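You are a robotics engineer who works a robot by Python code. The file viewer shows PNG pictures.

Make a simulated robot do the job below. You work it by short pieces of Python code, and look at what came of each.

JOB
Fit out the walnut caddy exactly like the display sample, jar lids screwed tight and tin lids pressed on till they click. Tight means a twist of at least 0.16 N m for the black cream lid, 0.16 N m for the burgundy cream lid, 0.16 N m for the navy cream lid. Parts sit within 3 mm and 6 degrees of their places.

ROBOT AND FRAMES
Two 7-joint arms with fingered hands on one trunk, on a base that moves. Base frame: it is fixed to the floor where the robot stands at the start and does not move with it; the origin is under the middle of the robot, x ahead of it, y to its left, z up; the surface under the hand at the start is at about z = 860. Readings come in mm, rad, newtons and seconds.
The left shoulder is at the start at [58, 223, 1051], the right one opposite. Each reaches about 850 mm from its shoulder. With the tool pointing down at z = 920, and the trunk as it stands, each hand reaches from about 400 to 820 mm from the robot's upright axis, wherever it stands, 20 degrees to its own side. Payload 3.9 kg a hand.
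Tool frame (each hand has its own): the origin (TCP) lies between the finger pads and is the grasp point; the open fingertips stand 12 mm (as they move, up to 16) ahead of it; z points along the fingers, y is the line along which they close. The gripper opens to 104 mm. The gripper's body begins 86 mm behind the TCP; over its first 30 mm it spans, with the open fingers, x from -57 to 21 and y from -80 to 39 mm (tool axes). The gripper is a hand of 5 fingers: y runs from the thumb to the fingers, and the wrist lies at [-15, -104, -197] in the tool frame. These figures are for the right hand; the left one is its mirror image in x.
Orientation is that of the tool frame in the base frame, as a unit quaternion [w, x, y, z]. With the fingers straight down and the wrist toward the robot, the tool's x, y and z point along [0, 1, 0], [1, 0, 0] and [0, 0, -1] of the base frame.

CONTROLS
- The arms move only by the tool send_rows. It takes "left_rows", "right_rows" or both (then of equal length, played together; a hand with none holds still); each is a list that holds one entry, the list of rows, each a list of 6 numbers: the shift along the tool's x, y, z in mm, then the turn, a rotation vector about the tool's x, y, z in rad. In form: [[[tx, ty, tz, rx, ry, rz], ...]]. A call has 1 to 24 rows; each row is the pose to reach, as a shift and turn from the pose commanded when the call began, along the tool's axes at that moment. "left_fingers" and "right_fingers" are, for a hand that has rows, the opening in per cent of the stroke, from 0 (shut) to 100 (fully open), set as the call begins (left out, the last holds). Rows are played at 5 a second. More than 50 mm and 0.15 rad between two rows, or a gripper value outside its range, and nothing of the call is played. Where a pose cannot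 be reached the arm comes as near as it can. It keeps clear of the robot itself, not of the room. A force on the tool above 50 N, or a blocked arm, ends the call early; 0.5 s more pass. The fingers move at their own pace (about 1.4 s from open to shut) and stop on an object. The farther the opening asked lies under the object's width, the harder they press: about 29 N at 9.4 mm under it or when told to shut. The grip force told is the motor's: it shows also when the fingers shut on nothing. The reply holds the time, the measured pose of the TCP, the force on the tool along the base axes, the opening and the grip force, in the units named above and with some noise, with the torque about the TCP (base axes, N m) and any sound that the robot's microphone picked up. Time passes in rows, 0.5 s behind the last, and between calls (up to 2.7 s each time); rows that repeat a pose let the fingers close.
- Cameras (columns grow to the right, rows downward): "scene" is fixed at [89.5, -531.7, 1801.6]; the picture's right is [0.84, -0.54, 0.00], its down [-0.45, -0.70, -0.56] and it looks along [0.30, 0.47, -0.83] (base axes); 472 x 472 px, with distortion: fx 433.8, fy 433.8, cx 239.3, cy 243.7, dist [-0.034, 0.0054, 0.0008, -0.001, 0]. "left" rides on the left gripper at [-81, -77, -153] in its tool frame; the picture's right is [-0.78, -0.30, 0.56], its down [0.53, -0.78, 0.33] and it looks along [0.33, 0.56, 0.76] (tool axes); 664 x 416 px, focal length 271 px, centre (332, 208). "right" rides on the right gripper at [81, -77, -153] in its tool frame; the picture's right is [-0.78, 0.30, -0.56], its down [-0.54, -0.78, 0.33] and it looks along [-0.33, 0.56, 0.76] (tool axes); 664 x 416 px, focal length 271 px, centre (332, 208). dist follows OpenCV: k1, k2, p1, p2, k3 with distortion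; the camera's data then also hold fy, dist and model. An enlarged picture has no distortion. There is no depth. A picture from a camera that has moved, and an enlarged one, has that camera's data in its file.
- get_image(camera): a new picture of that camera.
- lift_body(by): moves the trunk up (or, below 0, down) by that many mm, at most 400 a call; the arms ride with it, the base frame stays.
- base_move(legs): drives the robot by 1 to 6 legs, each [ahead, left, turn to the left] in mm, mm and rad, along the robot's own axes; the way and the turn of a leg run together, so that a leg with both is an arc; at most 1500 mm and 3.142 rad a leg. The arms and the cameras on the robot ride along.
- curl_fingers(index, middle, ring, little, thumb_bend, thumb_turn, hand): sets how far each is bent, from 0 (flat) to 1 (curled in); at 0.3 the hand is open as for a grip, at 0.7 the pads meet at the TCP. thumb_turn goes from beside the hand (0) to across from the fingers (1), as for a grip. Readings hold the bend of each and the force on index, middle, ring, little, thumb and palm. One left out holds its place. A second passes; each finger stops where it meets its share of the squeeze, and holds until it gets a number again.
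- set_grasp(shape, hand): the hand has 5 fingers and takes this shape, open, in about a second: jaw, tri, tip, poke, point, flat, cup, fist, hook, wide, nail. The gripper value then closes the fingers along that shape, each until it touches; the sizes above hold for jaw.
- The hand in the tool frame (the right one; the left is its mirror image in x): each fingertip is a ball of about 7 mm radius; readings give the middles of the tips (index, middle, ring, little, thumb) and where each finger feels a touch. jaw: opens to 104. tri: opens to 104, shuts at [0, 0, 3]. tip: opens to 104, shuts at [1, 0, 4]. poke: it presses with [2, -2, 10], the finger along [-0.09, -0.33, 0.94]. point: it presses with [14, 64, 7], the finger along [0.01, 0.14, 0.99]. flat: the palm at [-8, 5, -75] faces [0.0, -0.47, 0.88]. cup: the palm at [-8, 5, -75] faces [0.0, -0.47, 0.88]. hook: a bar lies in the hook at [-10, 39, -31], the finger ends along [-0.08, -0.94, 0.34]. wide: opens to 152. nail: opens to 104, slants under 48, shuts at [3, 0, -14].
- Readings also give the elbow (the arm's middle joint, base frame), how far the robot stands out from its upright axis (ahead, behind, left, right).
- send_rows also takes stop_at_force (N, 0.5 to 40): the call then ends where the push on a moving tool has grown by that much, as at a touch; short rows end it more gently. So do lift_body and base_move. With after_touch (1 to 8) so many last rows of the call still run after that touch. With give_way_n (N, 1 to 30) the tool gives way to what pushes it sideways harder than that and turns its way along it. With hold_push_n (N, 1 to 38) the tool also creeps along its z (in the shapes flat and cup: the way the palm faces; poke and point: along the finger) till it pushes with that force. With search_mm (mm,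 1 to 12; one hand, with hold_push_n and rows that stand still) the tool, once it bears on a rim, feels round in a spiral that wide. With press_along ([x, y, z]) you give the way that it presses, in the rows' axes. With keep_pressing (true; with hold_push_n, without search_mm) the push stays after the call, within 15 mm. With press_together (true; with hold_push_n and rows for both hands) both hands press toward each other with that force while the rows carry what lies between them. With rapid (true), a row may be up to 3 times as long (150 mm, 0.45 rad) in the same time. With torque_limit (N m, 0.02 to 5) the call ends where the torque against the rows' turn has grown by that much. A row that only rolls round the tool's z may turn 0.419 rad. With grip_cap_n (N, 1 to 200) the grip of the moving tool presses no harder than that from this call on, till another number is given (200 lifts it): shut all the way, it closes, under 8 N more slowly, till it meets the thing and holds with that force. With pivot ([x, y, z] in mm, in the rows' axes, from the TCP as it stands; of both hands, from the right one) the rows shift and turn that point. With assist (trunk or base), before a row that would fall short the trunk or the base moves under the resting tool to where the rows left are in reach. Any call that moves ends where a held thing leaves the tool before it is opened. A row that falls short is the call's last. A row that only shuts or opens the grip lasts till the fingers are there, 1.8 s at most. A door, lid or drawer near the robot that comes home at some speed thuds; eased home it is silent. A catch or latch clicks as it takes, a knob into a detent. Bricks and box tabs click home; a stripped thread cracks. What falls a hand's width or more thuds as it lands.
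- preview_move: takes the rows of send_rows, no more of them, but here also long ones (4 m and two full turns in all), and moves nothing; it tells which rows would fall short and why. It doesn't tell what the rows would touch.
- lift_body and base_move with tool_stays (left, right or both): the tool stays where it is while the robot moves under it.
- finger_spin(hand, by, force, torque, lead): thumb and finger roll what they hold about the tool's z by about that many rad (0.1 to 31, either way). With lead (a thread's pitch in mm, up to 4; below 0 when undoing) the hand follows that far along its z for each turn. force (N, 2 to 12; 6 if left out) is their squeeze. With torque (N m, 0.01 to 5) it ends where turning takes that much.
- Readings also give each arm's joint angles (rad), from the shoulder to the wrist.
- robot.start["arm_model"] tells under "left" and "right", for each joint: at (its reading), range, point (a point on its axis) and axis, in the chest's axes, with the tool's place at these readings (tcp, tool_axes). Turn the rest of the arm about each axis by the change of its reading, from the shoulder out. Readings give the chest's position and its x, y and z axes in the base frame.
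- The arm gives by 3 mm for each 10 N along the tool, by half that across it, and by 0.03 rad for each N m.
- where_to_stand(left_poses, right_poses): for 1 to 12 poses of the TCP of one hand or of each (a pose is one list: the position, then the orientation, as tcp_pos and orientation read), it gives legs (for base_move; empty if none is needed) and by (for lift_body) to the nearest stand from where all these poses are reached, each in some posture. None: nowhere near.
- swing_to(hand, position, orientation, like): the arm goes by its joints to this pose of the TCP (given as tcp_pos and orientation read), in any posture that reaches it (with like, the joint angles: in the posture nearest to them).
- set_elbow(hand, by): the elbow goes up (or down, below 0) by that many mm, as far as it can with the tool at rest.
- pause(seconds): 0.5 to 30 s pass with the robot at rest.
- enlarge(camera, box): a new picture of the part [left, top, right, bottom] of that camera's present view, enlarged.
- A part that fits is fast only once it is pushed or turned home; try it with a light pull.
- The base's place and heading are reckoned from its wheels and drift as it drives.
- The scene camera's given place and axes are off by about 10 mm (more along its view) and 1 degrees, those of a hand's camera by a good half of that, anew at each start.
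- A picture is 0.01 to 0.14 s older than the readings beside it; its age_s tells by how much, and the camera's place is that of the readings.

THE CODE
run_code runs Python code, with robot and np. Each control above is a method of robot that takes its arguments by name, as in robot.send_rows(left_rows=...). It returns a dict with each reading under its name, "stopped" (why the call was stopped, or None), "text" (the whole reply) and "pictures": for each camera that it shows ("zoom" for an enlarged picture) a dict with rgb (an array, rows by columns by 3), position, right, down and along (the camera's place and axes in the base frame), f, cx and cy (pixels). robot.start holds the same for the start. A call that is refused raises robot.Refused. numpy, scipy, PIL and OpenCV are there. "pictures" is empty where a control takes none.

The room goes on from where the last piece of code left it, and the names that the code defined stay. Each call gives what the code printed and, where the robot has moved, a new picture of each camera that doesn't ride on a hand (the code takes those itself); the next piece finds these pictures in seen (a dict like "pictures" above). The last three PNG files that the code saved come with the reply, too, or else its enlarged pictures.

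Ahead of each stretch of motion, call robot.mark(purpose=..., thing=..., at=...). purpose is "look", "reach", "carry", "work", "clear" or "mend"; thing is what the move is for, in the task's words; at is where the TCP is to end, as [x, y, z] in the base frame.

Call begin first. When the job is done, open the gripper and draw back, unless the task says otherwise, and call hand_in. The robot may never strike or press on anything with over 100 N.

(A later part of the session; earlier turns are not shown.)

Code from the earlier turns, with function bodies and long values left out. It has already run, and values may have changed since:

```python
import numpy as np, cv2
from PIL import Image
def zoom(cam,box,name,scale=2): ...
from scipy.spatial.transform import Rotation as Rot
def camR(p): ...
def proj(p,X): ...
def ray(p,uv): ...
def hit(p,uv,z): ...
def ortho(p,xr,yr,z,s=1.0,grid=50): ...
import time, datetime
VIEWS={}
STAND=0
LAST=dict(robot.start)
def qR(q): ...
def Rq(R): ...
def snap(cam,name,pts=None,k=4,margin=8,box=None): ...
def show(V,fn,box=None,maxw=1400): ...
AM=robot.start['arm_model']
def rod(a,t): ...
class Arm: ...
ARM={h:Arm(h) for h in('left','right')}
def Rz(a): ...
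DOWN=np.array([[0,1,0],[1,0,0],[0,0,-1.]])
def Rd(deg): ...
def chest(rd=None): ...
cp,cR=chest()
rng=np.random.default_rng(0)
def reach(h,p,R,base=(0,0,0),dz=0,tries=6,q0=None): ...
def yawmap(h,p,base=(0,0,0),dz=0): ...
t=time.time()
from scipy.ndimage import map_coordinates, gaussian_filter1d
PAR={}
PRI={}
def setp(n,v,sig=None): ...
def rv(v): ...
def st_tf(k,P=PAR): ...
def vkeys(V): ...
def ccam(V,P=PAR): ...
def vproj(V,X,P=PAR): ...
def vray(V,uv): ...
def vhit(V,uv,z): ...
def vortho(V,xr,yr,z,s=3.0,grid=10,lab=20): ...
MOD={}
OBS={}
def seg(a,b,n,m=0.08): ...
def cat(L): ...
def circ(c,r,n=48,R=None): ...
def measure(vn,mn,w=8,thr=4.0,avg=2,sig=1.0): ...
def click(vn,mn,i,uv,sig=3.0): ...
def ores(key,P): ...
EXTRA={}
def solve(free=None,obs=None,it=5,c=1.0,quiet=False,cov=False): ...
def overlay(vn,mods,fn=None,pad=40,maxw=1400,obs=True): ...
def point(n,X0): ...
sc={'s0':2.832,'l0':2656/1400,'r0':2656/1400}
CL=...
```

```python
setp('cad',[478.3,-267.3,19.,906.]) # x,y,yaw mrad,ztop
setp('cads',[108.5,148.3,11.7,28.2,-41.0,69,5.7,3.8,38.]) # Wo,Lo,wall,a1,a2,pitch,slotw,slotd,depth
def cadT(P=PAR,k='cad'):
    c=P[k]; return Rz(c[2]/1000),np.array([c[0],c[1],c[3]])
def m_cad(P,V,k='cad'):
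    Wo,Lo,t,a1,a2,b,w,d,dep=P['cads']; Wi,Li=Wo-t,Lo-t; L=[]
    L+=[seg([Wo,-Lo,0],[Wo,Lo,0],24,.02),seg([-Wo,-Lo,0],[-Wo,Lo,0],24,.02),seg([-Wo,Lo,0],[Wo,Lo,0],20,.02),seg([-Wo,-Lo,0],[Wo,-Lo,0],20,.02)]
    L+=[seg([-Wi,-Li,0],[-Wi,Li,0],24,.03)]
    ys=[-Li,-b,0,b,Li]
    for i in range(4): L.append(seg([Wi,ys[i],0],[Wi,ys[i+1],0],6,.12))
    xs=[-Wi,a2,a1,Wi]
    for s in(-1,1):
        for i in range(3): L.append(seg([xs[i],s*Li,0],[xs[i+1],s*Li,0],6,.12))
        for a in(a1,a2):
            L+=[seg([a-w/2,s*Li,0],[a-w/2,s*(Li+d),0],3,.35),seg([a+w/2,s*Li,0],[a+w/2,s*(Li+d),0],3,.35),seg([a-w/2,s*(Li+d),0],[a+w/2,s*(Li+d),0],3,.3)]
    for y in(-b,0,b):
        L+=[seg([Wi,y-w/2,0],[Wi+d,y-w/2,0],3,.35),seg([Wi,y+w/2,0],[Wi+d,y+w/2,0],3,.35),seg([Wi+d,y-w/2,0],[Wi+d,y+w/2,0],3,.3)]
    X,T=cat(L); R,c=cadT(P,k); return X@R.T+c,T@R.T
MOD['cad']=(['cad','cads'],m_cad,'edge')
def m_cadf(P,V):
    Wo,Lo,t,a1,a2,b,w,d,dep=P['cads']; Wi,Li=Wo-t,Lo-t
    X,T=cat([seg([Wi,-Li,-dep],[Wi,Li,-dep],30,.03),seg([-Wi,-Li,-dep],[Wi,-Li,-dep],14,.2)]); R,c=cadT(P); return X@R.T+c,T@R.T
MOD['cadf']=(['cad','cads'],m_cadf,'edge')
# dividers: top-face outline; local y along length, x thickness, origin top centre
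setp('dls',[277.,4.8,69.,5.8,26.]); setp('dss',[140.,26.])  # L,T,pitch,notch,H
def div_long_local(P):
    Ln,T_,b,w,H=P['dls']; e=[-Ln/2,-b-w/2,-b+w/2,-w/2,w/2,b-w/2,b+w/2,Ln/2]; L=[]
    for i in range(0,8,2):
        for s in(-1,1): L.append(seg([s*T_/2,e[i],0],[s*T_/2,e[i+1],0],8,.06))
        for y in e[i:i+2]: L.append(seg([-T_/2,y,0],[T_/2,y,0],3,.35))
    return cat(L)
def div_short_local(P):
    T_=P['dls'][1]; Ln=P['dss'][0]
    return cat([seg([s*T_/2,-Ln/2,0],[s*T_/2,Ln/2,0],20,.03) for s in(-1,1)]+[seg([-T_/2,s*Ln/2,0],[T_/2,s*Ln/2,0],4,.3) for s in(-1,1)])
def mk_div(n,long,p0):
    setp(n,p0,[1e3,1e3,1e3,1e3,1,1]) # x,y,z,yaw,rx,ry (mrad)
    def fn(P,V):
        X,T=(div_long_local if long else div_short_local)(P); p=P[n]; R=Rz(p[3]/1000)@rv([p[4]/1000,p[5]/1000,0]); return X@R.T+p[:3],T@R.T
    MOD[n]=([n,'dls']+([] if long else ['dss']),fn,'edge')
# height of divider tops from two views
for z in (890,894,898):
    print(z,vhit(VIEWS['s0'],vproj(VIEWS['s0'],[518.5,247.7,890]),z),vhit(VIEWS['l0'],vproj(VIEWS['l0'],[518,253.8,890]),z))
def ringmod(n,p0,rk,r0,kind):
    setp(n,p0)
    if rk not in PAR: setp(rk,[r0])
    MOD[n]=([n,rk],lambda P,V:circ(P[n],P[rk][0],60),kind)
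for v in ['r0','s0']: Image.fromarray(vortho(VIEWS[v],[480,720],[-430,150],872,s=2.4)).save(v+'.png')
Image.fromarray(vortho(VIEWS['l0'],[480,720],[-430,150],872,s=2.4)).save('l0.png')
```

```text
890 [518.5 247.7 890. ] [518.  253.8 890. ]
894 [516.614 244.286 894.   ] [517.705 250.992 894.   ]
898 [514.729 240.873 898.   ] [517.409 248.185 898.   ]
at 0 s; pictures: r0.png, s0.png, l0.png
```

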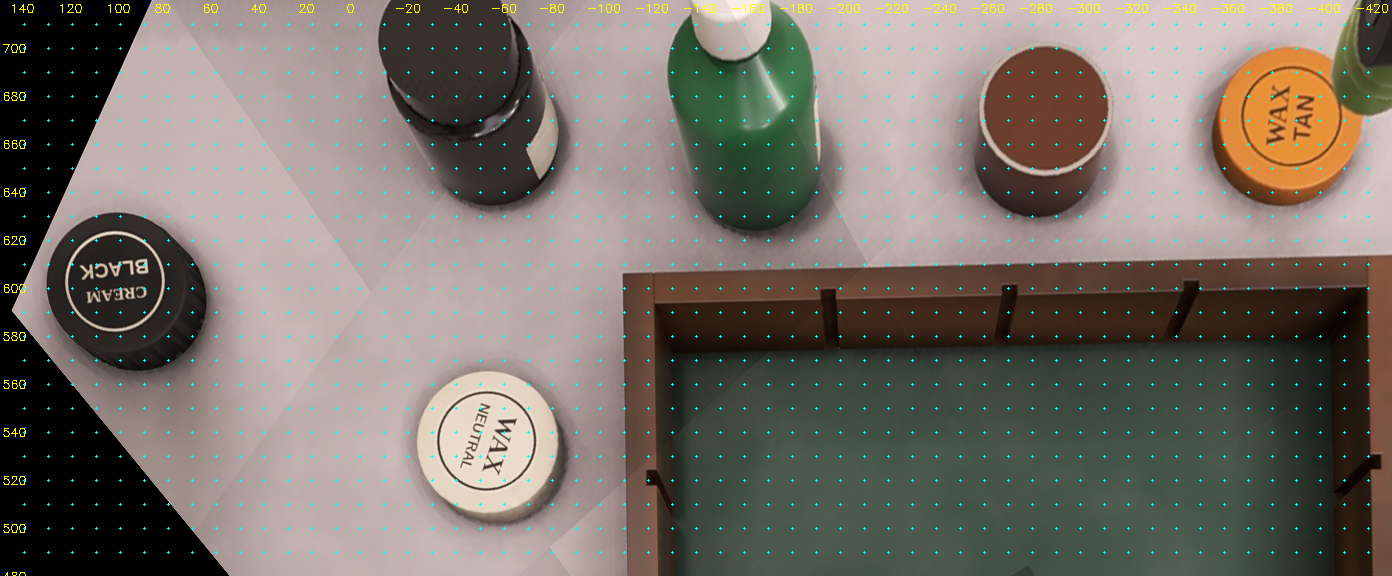

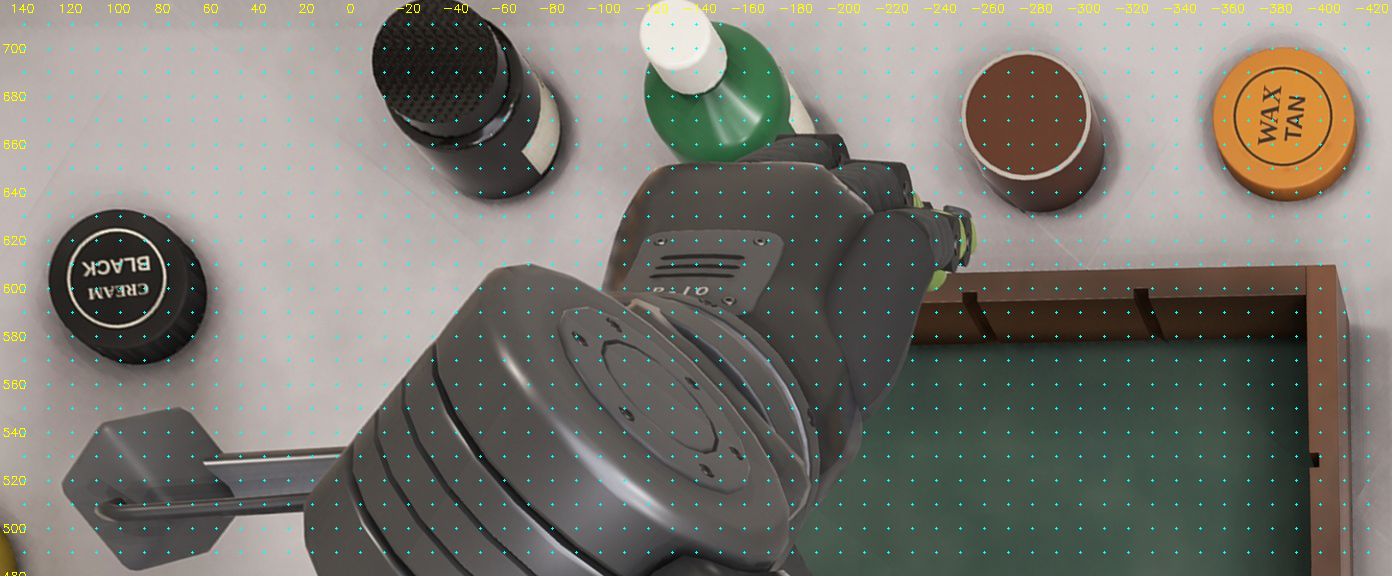

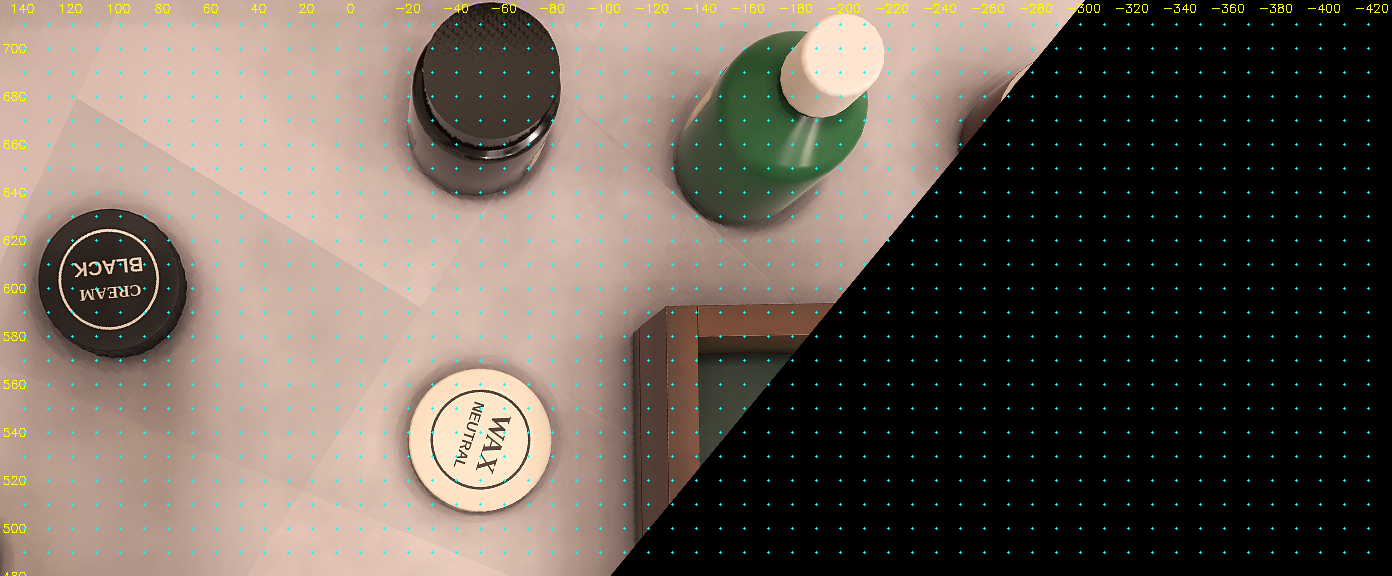

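```python
def oclick(n,X0,obs,sig=1.5):
    point(n,X0)
    for vn,(x,y,z) in obs.items(): click(vn,n,0,vproj(VIEWS[vn],[x,y,z]),sig=sig)
oclick('pd1',[518,250,890],{'s0':(518.5,247.7,890),'l0':(518,253.8,890)})
oclick('pd2',[553,318,890],{'s0':(552.7,314.3,890),'l0':(552.8,321.3,890)})
oclick('pd3',[552,455,890],{'s0':(551,450.5,890),'l0':(552,459.2,890)})
oclick('pblack',[603,100,872],{'s0':(604.2,97.3,872),'l0':(603.7,100.6,872),'r0':(602.8,98.1,872)},1) if [OBS.pop((v,'pblack')) for v in('s0','l0','r0')] else 0
oclick('pneu',[536,-55,872],{'l0':(537,-54.2,872),'r0':(536.5,-56.9,872)},1) if [OBS.pop((v,'pneu')) for v in('l0','r0')] else 0
oclick('ptan',[671,-390,872],{'s0':(671.5,-388.8,872),'r0':(671.7,-392.2,872)},1) if [OBS.pop((v,'ptan')) for v in('s0','r0')] else 0
PRI['pd1'][1][2]=2;PRI['pd2'][1][2]=2;PRI['pd3'][1][2]=2
sd=solve(it=10,c=2)
for n in PAR: print(n,PAR[n].round(1))
```

```text
r0/pBL n2 m0.29; l0/pBL n2 m0.15; r0/pBR n2 m1.22; s0/pBR n2 m1.00; s0/pbt n2 m1.60; r0/pbt n2 m1.84; s0/pcap n2 m1.34; l0/pcap n2 m0.50; r0/pcap n2 m1.95; s0/psc n2 m0.86; l0/psc n2 m1.37; r0/psc n2 m1.92; s0/pbj n2 m2.37; l0/pbj n2 m1.61; r0/pbj n2 m0.54; s0/pdaub n2 m6.41; l0/pdaub n2 m2.18; s0/ptt n2 m0.00; s0/pnj n2 m0.68; r0/pnj n2 m0.88; s0/pd1 n2 m0.25; l0/pd1 n2 m0.17; s0/pd2 n2 m0.25; l0/pd2 n2 m0.18; s0/pd3 n2 m0.15; l0/pd3 n2 m0.13; s0/pblack n2 m0.16; l0/pblack n2 m0.06; r0/pblack n2 m0.04; l0/pneu n2 m0.03; r0/pneu n2 m0.03; s0/ptan n2 m0.08; r0/ptan n2 m0.10
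c_scene [-0.2 -1.  -0.2  2.6 -3.1  2.2 -0. ]
c_left [-2.5  0.   2.7  1.5 -5.3 -1.   0. ]
c_right [ 0.7  4.   1.1 -7.3 -1.2 -2.6  0. ]
st0 [0. 0. 0.]
pBL [ 584.1 -116.4  903.9]
v_r0 [-0. -0. -0. -0.  0. -0.]
v_l0 [ 0.  0. -0.  0. -0.  0.]
pBR [ 587.2 -410.6  910.8]
pblack [603.5  99.8 872.1]
pneu [537.7 -54.7 869.9]
ptan [ 667.8 -389.7  875.7]
pbt [ 661.8 -281.2  884.4]
pcap [ 653.  -162.8  949.9]
psc [ 759.5 -107.7  860.5]
pbj [668.9 -49.1 909.2]
pdaub [487.2 177.2 916. ]
ptt [386.5 -36.2 885. ]
pnj [ 542.4 -482.5  913. ]
cad [ 478.3 -267.3   19.   906. ]
cads [108.5 148.3  11.7  28.2 -41.   69.    5.7   3.8  38. ]
dls [277.    4.8  69.    5.8  26. ]
dss [140.  26.]
pd1 [517.9 251.8 890.1]
pd2 [552.4 318.9 890.2]
pd3 [551.3 456.7 889.7]
at 0 s; pictures: none, as the robot has not moved
```

```python
OBS.pop(('s0','pdaub'));OBS.pop(('l0','pdaub'))
ringmod('Lblack',PAR['pblack'],'rk_jl',20.3,'bright'); ringmod('Lneu',PAR['pneu'],'rk_tl',20.4,'dark'); ringmod('Ltan',[670,-389.7,872],'rk_tl',20.4,'dark')
ringmod('Lbrown',vhit(VIEWS['s0'],np.array([455,490])*2.832,870),'rk_tl',20.4,'bright')
ringmod('Lburg',vhit(VIEWS['s0'],np.array([786,870])*2.832,873),'rk_jl',20.4,'bright')
ringmod('Tbrown',PAR['pbt'],'rk_t',26.,'bright'); ringmod('Ttan',PAR['ptt'],'rk_t',26.,'bright')
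mk_div('D1',True,[551.9,390.5,890,9,0,0]); mk_div('D2',True,[516.8,390.2,890,9,0,0])
PAR['cad'][:]=[477.5,-266,17,906]
pairs=[('s0',m) for m in['Lblack','Ltan','Lbrown','Lburg','Tbrown','Ttan','cad','D1','D2']]+[('l0',m) for m in['Lblack','Lneu','cad','D1','D2']]+[('r0',m) for m in['Lblack','Lneu','Ltan','Tbrown','Ttan','cad']]
def occ(vn,polys,s):
    V=VIEWS[vn]; m=np.zeros(V['mask'].shape,np.uint8)
    for p in polys: cv2.fillPoly(m,[(np.array(p)*s).astype(np.int32)],1)
    V['occ']=m>0
occ('s0',[[(515,490),(600,470),(700,505),(760,530),(780,605),(635,612),(600,740),(540,930),(400,900)],[(200,320),(350,205),(460,120),(620,220),(630,300),(520,340),(500,240),(388,275),(335,322),(240,385)]],2.832)
occ('l0',[[(0,580),(300,450),(490,315),(600,340),(710,400),(560,490),(700,630),(830,730),(830,795),(790,795),(700,742),(630,730),(490,675),(430,850),(420,877),(0,877)]],1.897)
occ('r0',[[(720,385),(940,295),(1400,560),(1400,877),(1100,877),(970,650),(730,760),(615,785),(612,715),(680,660),(800,520),(890,470),(790,460)]],1.897)
for vn in ['s0','l0','r0']:
    ms=[m for v,m in pairs if v==vn]
    for m in ms: measure(vn,m,w=10)
    overlay(vn,ms,vn+'.png')
```

```text
at 0 s; pictures: s0.png, l0.png, r0.png
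```

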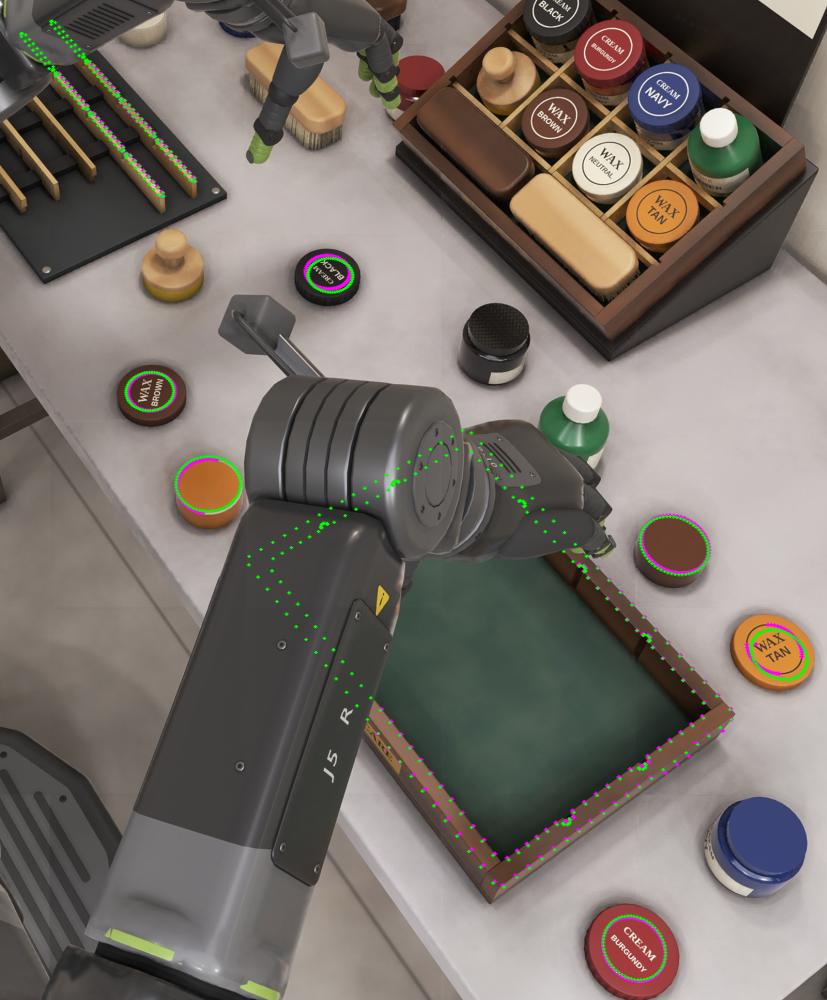

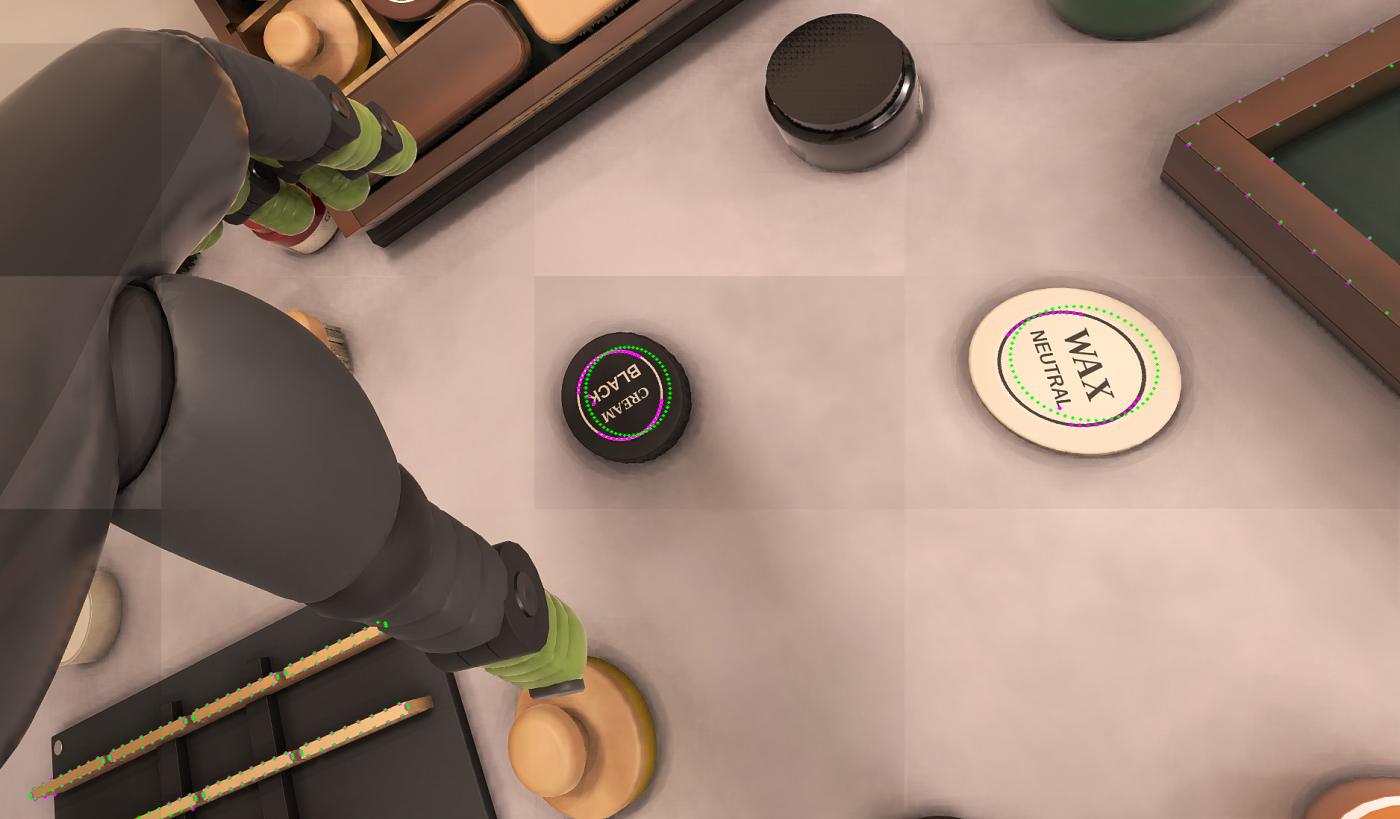

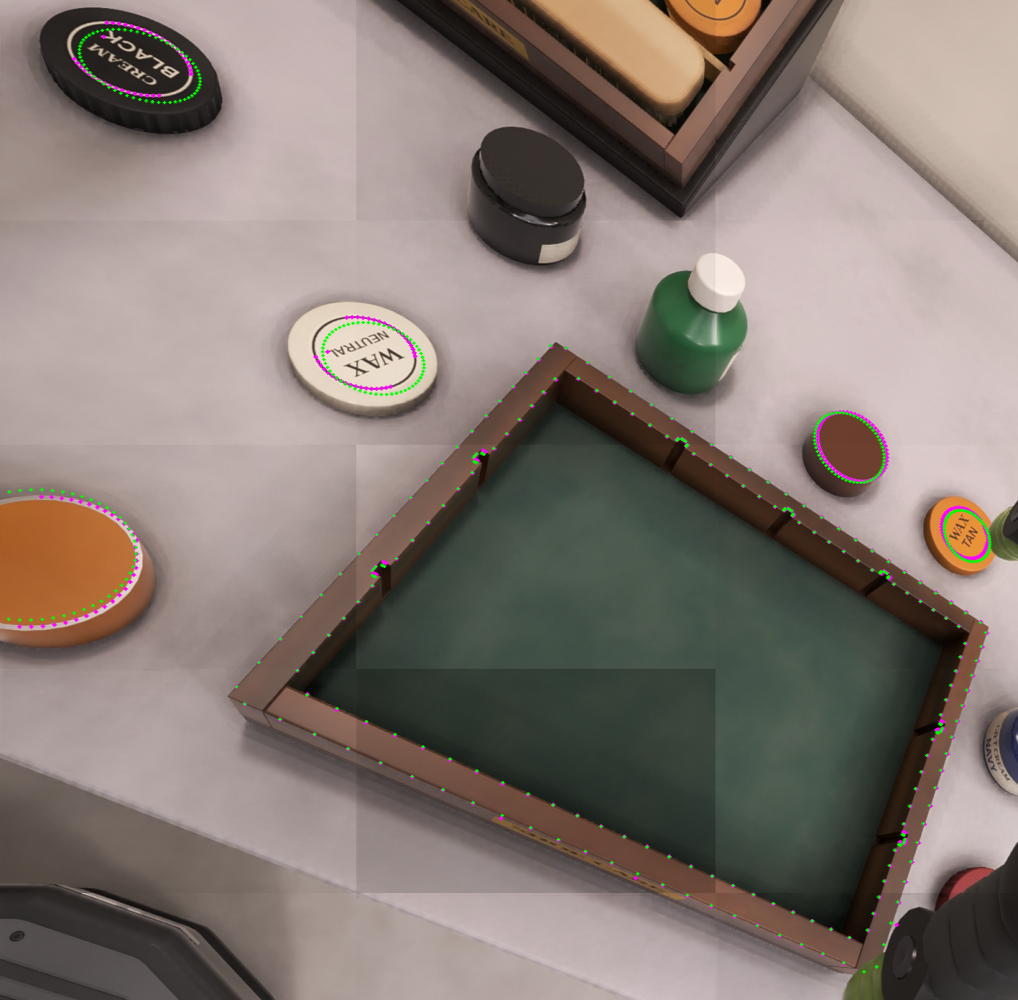

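```python
for n in ['Lblack','Lneu','Ltan']: PAR[n][1]+=3.3
for k in [k for k in OBS if k[1] in('pblack','pneu','ptan','pd1','pd2','pd3','pBL','pBR','pbt','ptt')]: OBS.pop(k)
def tie(name,lst,sig=0.1):
    EXTRA[name]=(list(dict.fromkeys(n for n,i in lst)),lambda P,lst=lst:np.array([(P[n][i]-P[lst[0][0]][lst[0][1]])/sig for n,i in lst[1:]]))
tie('tl',[('Lneu',2),('Ltan',2),('Lbrown',2)]); tie('jl',[('Lblack',2),('Lburg',2)]); tie('t',[('Tbrown',2),('Ttan',2)]); tie('d',[('D1',2),('D2',2)])
def refine(pairs,ws=(10,6,4,3),free=None,obs=None,quiet=False):
    for w in ws:
        for v,m in pairs: measure(v,m,w=w)
        sd=solve(free=free,obs=obs,it=3,c=max(w/4,0.7),quiet=(quiet or w!=ws[-1]))
    return sd
t=time.time()
objs=['Lblack','Lneu','Ltan','Lbrown','Lburg','Tbrown','Ttan']
refine(pairs,(14,10),free=objs,quiet=True)
sd=refine(pairs,(8,6,4,3)); print(time.time()-t)
def pp(names,sd=None):
    for n in names: print(n,PAR[n].round(2),'' if sd is None or n not in sd else '+-'+str(sd[n].round(2)))
pp([n for n in PAR if n[0]!='p'],sd)
overlay('r0',['cad','cadf'],'a.png'); overlay('s0',['D1','D2'],'b.png'); overlay('l0',['D1','D2'],'c.png')
```

```text
s0/pcap n2 m1.57; l0/pcap n2 m0.16; r0/pcap n2 m3.00; s0/psc n2 m1.54; l0/psc n2 m2.78; r0/psc n2 m1.72; s0/pbj n2 m2.02; l0/pbj n2 m1.20; r0/pbj n2 m0.19; s0/pnj n2 m0.99; r0/pnj n2 m1.79; s0/Lblack n60 m0.09; s0/Ltan n60 m0.06; s0/Lbrown n60 m0.03; s0/Lburg n60 m0.07; s0/Tbrown n60 m0.13; s0/Ttan n30 m0.19; s0/cad n121 m0.13; s0/D1 n61 m0.05; s0/D2 n63 m0.05; l0/Lblack n60 m0.03; l0/Lneu n60 m0.05; l0/cad n20 m0.40; l0/D1 n84 m0.06; l0/D2 n53 m0.05; r0/Lblack n60 m0.05; r0/Lneu n60 m0.05; r0/Ltan n60 m0.07; r0/Tbrown n60 m0.13; r0/Ttan n36 m0.49; r0/cad n231 m0.16
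3.2378594875335693
c_scene [-3.29  6.59 -0.73 11.38 -1.94  0.82 -0.52] +-[4.35 3.3  8.88 1.07 3.29 4.65 2.33]
c_left [ -3.78  -0.52   2.37  -1.07 -10.18   3.53  -0.12] +-[3.75 3.52 3.02 4.21 2.97 4.44 0.98]
c_right [ 0.15  3.44  2.25 -4.02 -7.04  0.63 -0.34] +-[3.48 3.34 3.29 3.38 2.11 4.36 0.87]
st0 [0. 0. 0.] +-[0. 0. 0.]
v_r0 [-0.   -0.01 -0.01  0.03  0.04 -0.  ] +-[0.25 0.25 0.25 0.7  0.7  0.7 ]
v_l0 [ 0.01  0.01  0.    0.06 -0.02  0.01] +-[0.25 0.25 0.25 0.7  0.7  0.7 ]
cad [ 478.32 -262.68   16.32  905.37] +-[3.6  3.68 5.61 3.29]
cads [108.58 148.39  11.89  29.87 -39.52  69.43   5.91   3.97  38.  ] +-[   1.06    1.44    0.12    0.31    0.4     0.68    0.11    0.09 1000.  ]
dls [279.87   4.97  69.47   5.85  26.  ] +-[   2.83    0.08    0.71    0.17 1000.  ]
dss [140.  26.] 
Lblack [603.62 107.08 874.76] +-[4.34 4.29 3.52]
rk_jl [20.26] +-[0.2]
Lneu [537.85 -47.03 871.72] +-[3.81 3.6  3.51]
rk_tl [20.25] +-[0.2]
Ltan [ 670.68 -382.33  871.76] +-[4.63 4.52 3.51]
Lbrown [399.53  79.56 871.72] +-[3.67 3.96 3.51]
Lburg [ 431.31 -487.88  874.76] +-[3.92 4.88 3.52]
Tbrown [ 663.09 -278.35  885.62] +-[4.46 4.03 3.43]
rk_t [25.88] +-[0.26]
Ttan [385.34 -36.23 885.63] +-[3.48 3.51 3.43]
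D1 [552.69 396.63 891.4    6.24   0.06  -0.  ] +-[4.89 6.27 3.46 5.63 0.91 1.  ]
D2 [517.49 396.37 891.4    6.21  -0.02  -0.  ] +-[4.78 6.23 3.46 5.66 0.94 1.  ]
at 0 s; pictures: a.png, b.png, c.png
```

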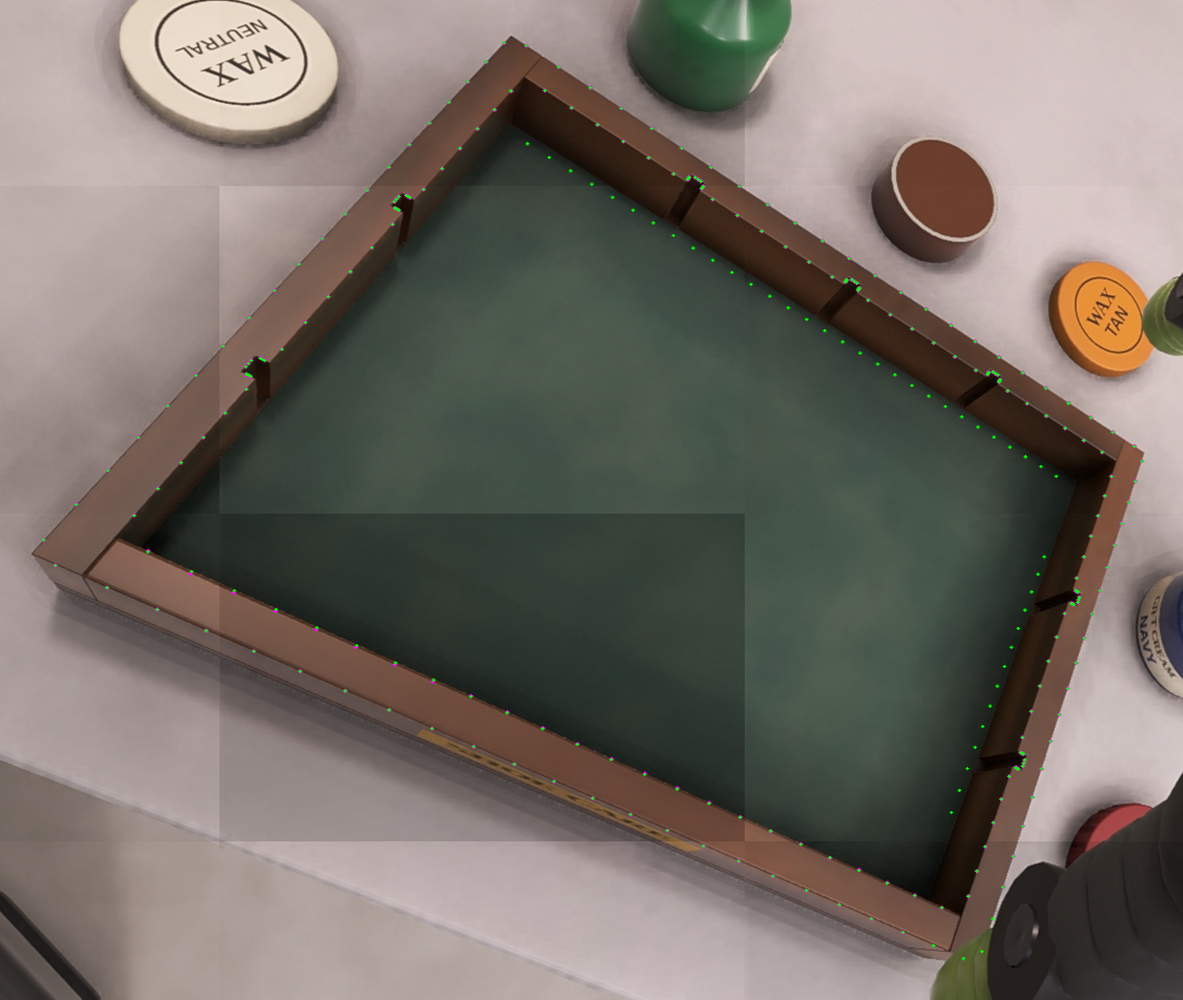

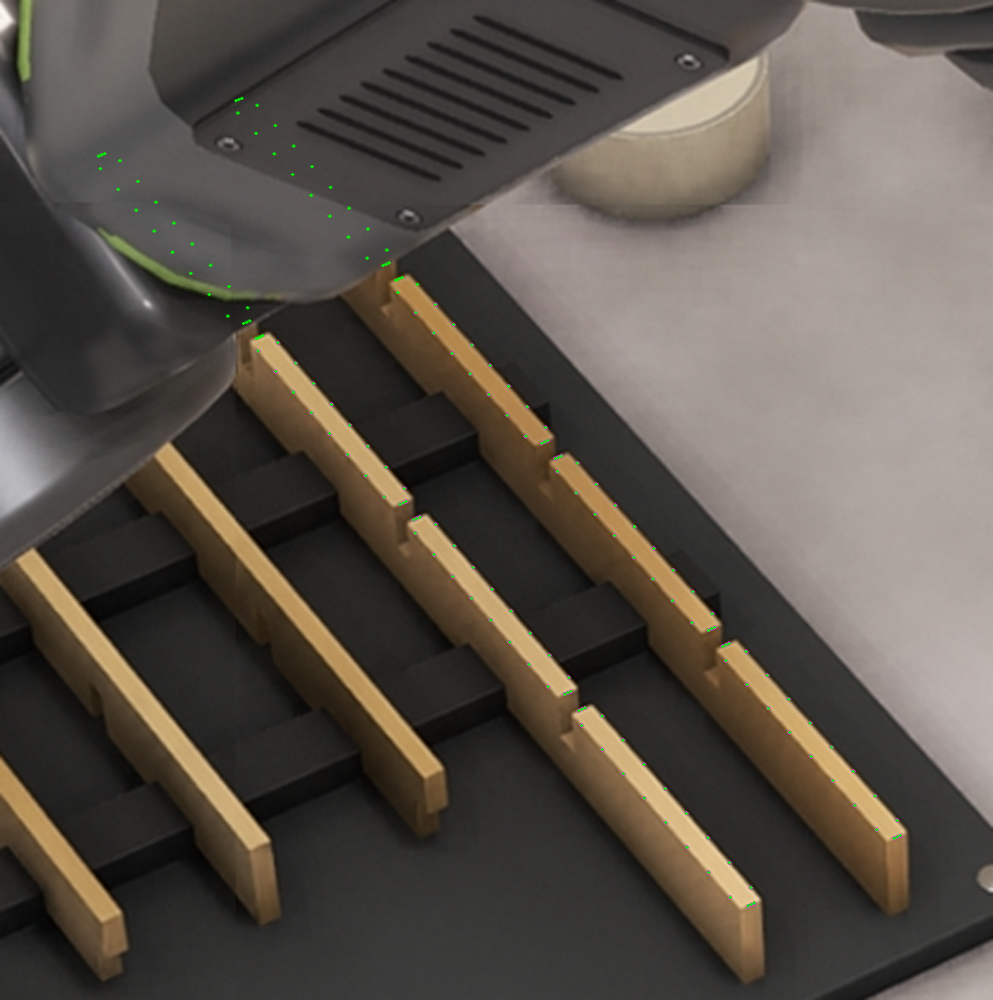

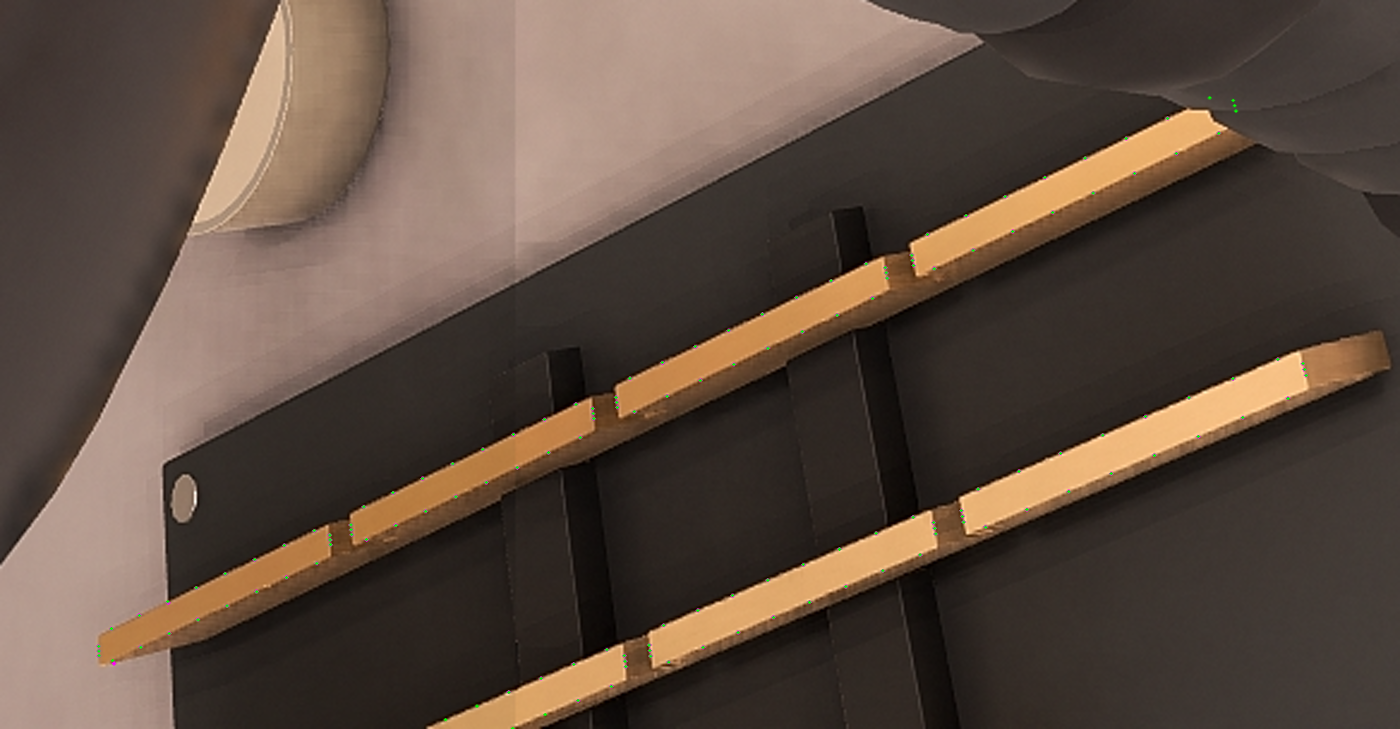

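```python
from scipy.spatial.transform import Slerp
def upd(r):
    global LAST
    if 'left_tcp_pos' in r or 'right_tcp_pos' in r:
        LAST={**{k:v for k,v in LAST.items() if not k.endswith('touch')},**{k:v for k,v in r.items() if k not in('pictures',)}}
    return r
def pose(h,rd=None):
    rd=rd or LAST; return np.array(rd[h+'_tcp_pos'],float),qR(rd[h+'_orientation'])
def w2r(p,R=None,k=None):
    Rs,ts=st_tf(STAND if k is None else k); q=Rs.T@(np.array(p,float)-ts)
    return q if R is None else (q,Rs.T@R)
def wpose(h,rd=None,k=None):
    Rs,ts=st_tf(STAND if k is None else k); p,R=pose(h,rd); return Rs@p+ts,Rs@R
def rel(p0,R0,p,R): return [float(v) for v in np.r_[R0.T@(p-p0),Rot.from_matrix(R0.T@R).as_rotvec()]]
def yawof(R): return float(np.degrees(np.arctan2(R[1,1],R[0,1])))
def tiltof(R): return (Rot.from_matrix(R@Rd(yawof(R)).T).as_rotvec()*1000)[:2]
def dense(p0,R0,wps,blend=30):
    """dense polyline with rounded corners; returns positions, rotations"""
    P=[np.array(p0,float)]+[np.array(w[0],float) for w in wps]; Rs=[R0]+[w[1] for w in wps]
    d=[max(np.linalg.norm(P[i+1]-P[i]),333*np.linalg.norm(Rot.from_matrix(Rs[i].T@Rs[i+1]).as_rotvec()),1e-3) for i in range(len(P)-1)]
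    S=np.r_[0,np.cumsum(d)]; s=np.linspace(0,S[-1],max(int(S[-1]),20)+1)
    X=np.stack([np.interp(s,S,[p[i] for p in P]) for i in range(3)],1)
    Q=Slerp(S,Rot.from_matrix(Rs))(np.clip(s,0,S[-1])).as_quat()
    for i in range(1,len(Q)):
        if Q[i]@Q[i-1]<0: Q[i]*=-1
    if len(wps)>1 and blend>0:
        ds=s[1]-s[0]; A=np.c_[X,Q]; B=A.copy()
        for j in range(1,len(S)-1):
            b=min(blend,d[j-1]*0.5,d[j]*0.5); m=np.abs(s-S[j])<b
            if m.sum()<3: continue
            f=lambda t:np.array([np.interp(t,s,A[:,i]) for i in range(7)])
            u=((s[m]-S[j]+b)/(2*b))[:,None]; B[m]=(1-u)**2*f(S[j]-b)+2*u*(1-u)*f(S[j])+u*u*f(S[j]+b)
        X=B[:,:3]; Q=B[:,3:]
    return X,Rot.from_quat(Q)
def timed(X,Rr,v=45,w=0.135,n=None,ease=2.0):
    dd=np.maximum(np.linalg.norm(np.diff(X,axis=0),axis=1)/v,(Rr[:-1].inv()*Rr[1:]).magnitude()/w); S=np.r_[0,np.cumsum(dd+1e-9)]
    L=S[-1]; need=max(int(np.ceil(L+min(ease,L))),1); n=max(n or 0,need)
    t=np.arange(1,n+1)/n; a=min(max((n-L)/n,1e-6),0.5); vm=1/(1-a)
    u=np.where(t<a,vm*t*t/(2*a),np.where(t>1-a,1-vm*(1-t)**2/(2*a),vm*(t-a/2)))
    si=np.clip(u*L,0,L); Xo=np.stack([np.interp(si,S,X[:,i]) for i in range(3)],1); Ro=Slerp(S,Rr)(si).as_matrix()
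    return list(zip(Xo,Ro))
def plan(h,wps,v=45,w=0.135,n=None,blend=30,start=None,ease=2.0):
    p0,R0=start or pose(h); X,Rr=dense(p0,R0,[w2r(*w_) for w_ in wps],blend); return timed(X,Rr,v,w,n,ease)
def preview(h,wps,shift=(0,0,0),yaw=0):
    p0,R0=pose(h); rows=[rel(p0,R0,*w2r(Rz(yaw)@(np.array(p,float)+shift),Rz(yaw)@R)) for p,R in wps]
    return robot.preview_move(**{h+'_rows':[rows]})
def brief(h,r=None):
    r=r or LAST; p,R=wpose(h,r)
    s='%s t=%s p=%s yaw=%.2f tilt=%s F=%s M=%s w=%s gf=%s ff=%s q=%s'%(h,r.get('time'),p.round(2),yawof(R),tiltof(R).round(1),r.get(h+'_force'),r.get(h+'_ft_torque'),r.get(h+'_gripper_width'),r.get(h+'_finger_force'),r.get(h+'_finger forces'),np.round(r.get(h+'_joint angles'),2).tolist())
    print(s)
for by in (-100,-150,-200):
    r=preview('left',[((552,408,1000),Rd(0)),((552,408,885),Rd(0)),((552,408,980),Rd(0)),((508,-250,980),Rd(1)),((508,-250,892),Rd(1)),((439,-250,892),Rd(1)),((439,-250,980),Rd(1)),((412,410,980),Rd(0)),((412,410,885),Rd(0)),((412,410,980),Rd(0)),((528,-332,980),Rd(-89)),((528,-332,892),Rd(-89))],shift=(0,-by,0))
    print(by,r['text'])
```

```text
-100 every row is in reach
left fingertips at the last pose, as now bent (base frame): [[523.0, -289.0, 891.0], [540.0, -289.0, 890.0], [557.0, -290.0, 894.0], [571.0, -287.0, 913.0], [526.0, -172.0, 892.0]]
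-150 every row is in reach
left fingertips at the last pose, as now bent (base frame): [[523.0, -239.0, 891.0], [540.0, -239.0, 890.0], [557.0, -240.0, 894.0], [571.0, -237.0, 913.0], [526.0, -122.0, 892.0]]
-200 every row is in reach
left fingertips at the last pose, as now bent (base frame): [[523.0, -189.0, 891.0], [540.0, -189.0, 890.0], [557.0, -190.0, 894.0], [571.0, -187.0, 913.0], [526.0, -72.0, 892.0]]
at 0 s; pictures: scene
```

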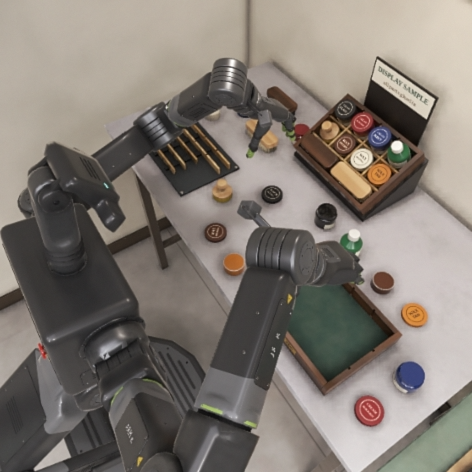

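```python
def ptxt(r): return r['text'].split('\nleft fingertips')[0].split('\nright fingertips')[0]
for bx,by in ((0,0),(0,-100),(0,-150),(50,-150),(0,-200),(50,-200)):
    print('---',bx,by)
    sh=(-bx,-by,0)
    print('A',ptxt(preview('left',[((447,410,980),Rd(0)),((447,410,885),Rd(0)),((447,410,980),Rd(0)),((490,-262,980),Rd(91)),((490,-262,892),Rd(91))],shift=sh)))
    print('B',ptxt(preview('left',[((447,200,980),Rd(-90)),((447,380,980),Rd(-179)),((447,380,885),Rd(-179)),((447,380,980),Rd(-179)),((528,-262,980),Rd(-89)),((528,-262,892),Rd(-89))],shift=sh)))
    print('C',ptxt(preview('left',[((552,408,980),Rd(0)),((508,-250,980),Rd(1)),((508,-250,892),Rd(1)),((439,-250,892),Rd(1))],shift=sh)))
```

```text
--- 0 0
A left hand would fall short: row 4, 5 (row 4: the arm would meet the robot's body; short by 163.0 mm and 0.401 rad; no clear posture reaches the last pose from here; it does with the base 0.0 mm ahead and -200.0 to the left; with assist the robot looks for a place from which the rows are in reach)
B left hand would fall short: row 5 (row 5: the arm would meet the robot's body; short by 16.0 mm and 0.035 rad; another posture of the arm reaches the last pose; with assist the robot looks for a place from which the rows are in reach)
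C left hand would fall short: row 2, 3, 4 (row 2: the arm would meet the robot's body; short by 27.0 mm and 0.0 rad; no clear posture reaches the last pose from here; it does with the base -71.0 mm ahead and -71.0 to the left; it does with the tool turned by [-0.175, -0.192, 0.0] rad about the base axes; with assist the robot looks for a place from which the rows are in reach)
--- 0 -100
A left hand would fall short: row 4, 5 (row 4: the arm would meet the robot's body; short by 85.0 mm and 0.209 rad; no clear posture reaches the last pose from here; it does with the base 0.0 mm ahead and -100.0 to the left; it does with the tool turned by [-0.524, -0.017, 0.0] rad about the base axes; with assist the robot looks for a place from which the rows are in reach)
B left hand would fall short: row 2, 3, 4, 5 (row 2: joint 3, 6 at its end (1 is at the shoulder); short by 59.0 mm and 0.489 rad; another posture of the arm reaches the last pose; with assist the robot looks for a place from which the rows are in reach)
C every row is in reach
--- 0 -150
A left hand would fall short: row 4, 5 (row 4: the arm would meet the robot's body; short by 46.0 mm and 0.105 rad; no clear posture reaches the last pose from here; it does with the base 0.0 mm ahead and -100.0 to the left; it does with the tool turned by [-0.262, 0.0, 0.0] rad about the base axes; with assist the robot looks for a place from which the rows are in reach)
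B left hand would fall short: row 2, 3, 4, 5 (row 2: joint 3, 6 at its end (1 is at the shoulder); short by 82.0 mm and 0.698 rad; another posture of the arm reaches the last pose; with assist the robot looks for a place from which the rows are in reach)
C every row is in reach
--- 50 -150
A left hand would fall short: row 4, 5 (row 4: the arm would meet the robot's body; short by 36.0 mm and 0.087 rad; no clear posture reaches the last pose from here; it does with the base -71.0 mm ahead and -71.0 to the left; it does with the tool turned by [-0.262, 0.0, 0.0] rad about the base axes; with assist the robot looks for a place from which the rows are in reach)
B left hand would fall short: row 2, 3, 4, 5 (row 2: joint 3, 6 at its end (1 is at the shoulder); short by 77.0 mm and 0.663 rad; another posture of the arm reaches the last pose; with assist the robot looks for a place from which the rows are in reach)
C every row is in reach
--- 0 -200
A left hand would fall short: row 4 (row 4: the arm would meet the robot's body; short by 9.0 mm and 0.017 rad; another posture of the arm reaches the last pose; with assist the robot looks for a place from which the rows are in reach)
B left hand would fall short: row 2, 3, 4, 5 (row 2: joint 3, 6 at its end (1 is at the shoulder); short by 105.0 mm and 0.908 rad; another posture of the arm reaches the last pose; with assist the robot looks for a place from which the rows are in reach)
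C every row is in reach
--- 50 -200
A every row is in reach
B left hand would fall short: row 2, 3, 4, 5 (row 2: joint 3, 6 at its end (1 is at the shoulder); short by 100.0 mm and 0.838 rad; another posture of the arm reaches the last pose; with assist the robot looks for a place from which the rows are in reach)
C every row is in reach
at 0 s; pictures: scene
```

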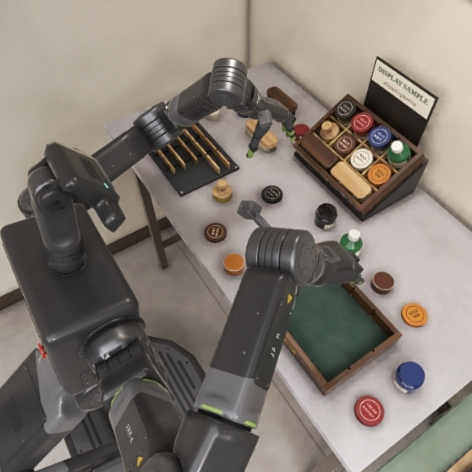

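```python
show(VIEWS['l0'],'a.png',[950,0,1950,900])
show(VIEWS['s0'],'b.png',[1740,520,2600,1340])
# divider height and caddy floor depth
PAR['cads'][8]=31.5
for w in (8,4): measure('r0','cadf',w=w); measure('s0','cadf',w=w); sd=solve(it=3,quiet=True)
pp(['cads','cad'],sd)
V=VIEWS['s0']
def vside(V,p0,u,ur,zr,s=8):
    us=np.arange(ur[0],ur[1],1/s); zs=np.arange(zr[1],zr[0],-1/s); U,Zg=np.meshgrid(us,zs)
    X=np.array([p0[0],p0[1],0])+U[...,None]*np.array(u)+Zg[...,None]*np.array([0,0,1.]); uv=vproj(V,X).astype(np.float32)
    im=cv2.remap(V['rgb'],uv[...,0],uv[...,1],cv2.INTER_CUBIC)
    for z in range(int(np.ceil(zr[0]/5))*5,int(zr[1]),5):
        r=int(round((zr[1]-z)*s)); cv2.putText(im,str(z),(2,r+4),0,0.4,(255,255,0),1)
        for a in range(int(np.ceil(ur[0]/5))*5,int(ur[1]),5):
            cv2.circle(im,(int(round((a-ur[0])*s)),r),1,(0,255,255),-1)
    for a in range(int(np.ceil(ur[0]/10))*10,int(ur[1]),10):
        tw=cv2.getTextSize(str(a),0,0.4,1)[0][0]; cv2.putText(im,str(a),(int(round((a-ur[0])*s))-tw//2,12),0,0.4,(255,255,0),1)
    return im
d=PAR['D2']; u=Rz(d[3]/1000)@[0,-1,0]; n_=Rz(d[3]/1000)@[1,0,0]
Image.fromarray(np.concatenate([vside(V,d[:3]-n_*(2.5+35.2*k),u,[-20,150],[860,900]) for k in range(0,3)])).save('c.png')
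```

```text
cads [108.68 148.53  11.89  29.9  -39.57  69.5    5.92   3.97  31.92] +-[1.03 1.4  0.12 0.3  0.39 0.66 0.11 0.09 0.33]
cad [ 478.57 -262.83   16.37  904.94] +-[3.59 3.67 5.61 3.11]
at 0 s; pictures: a.png, b.png, c.png
```

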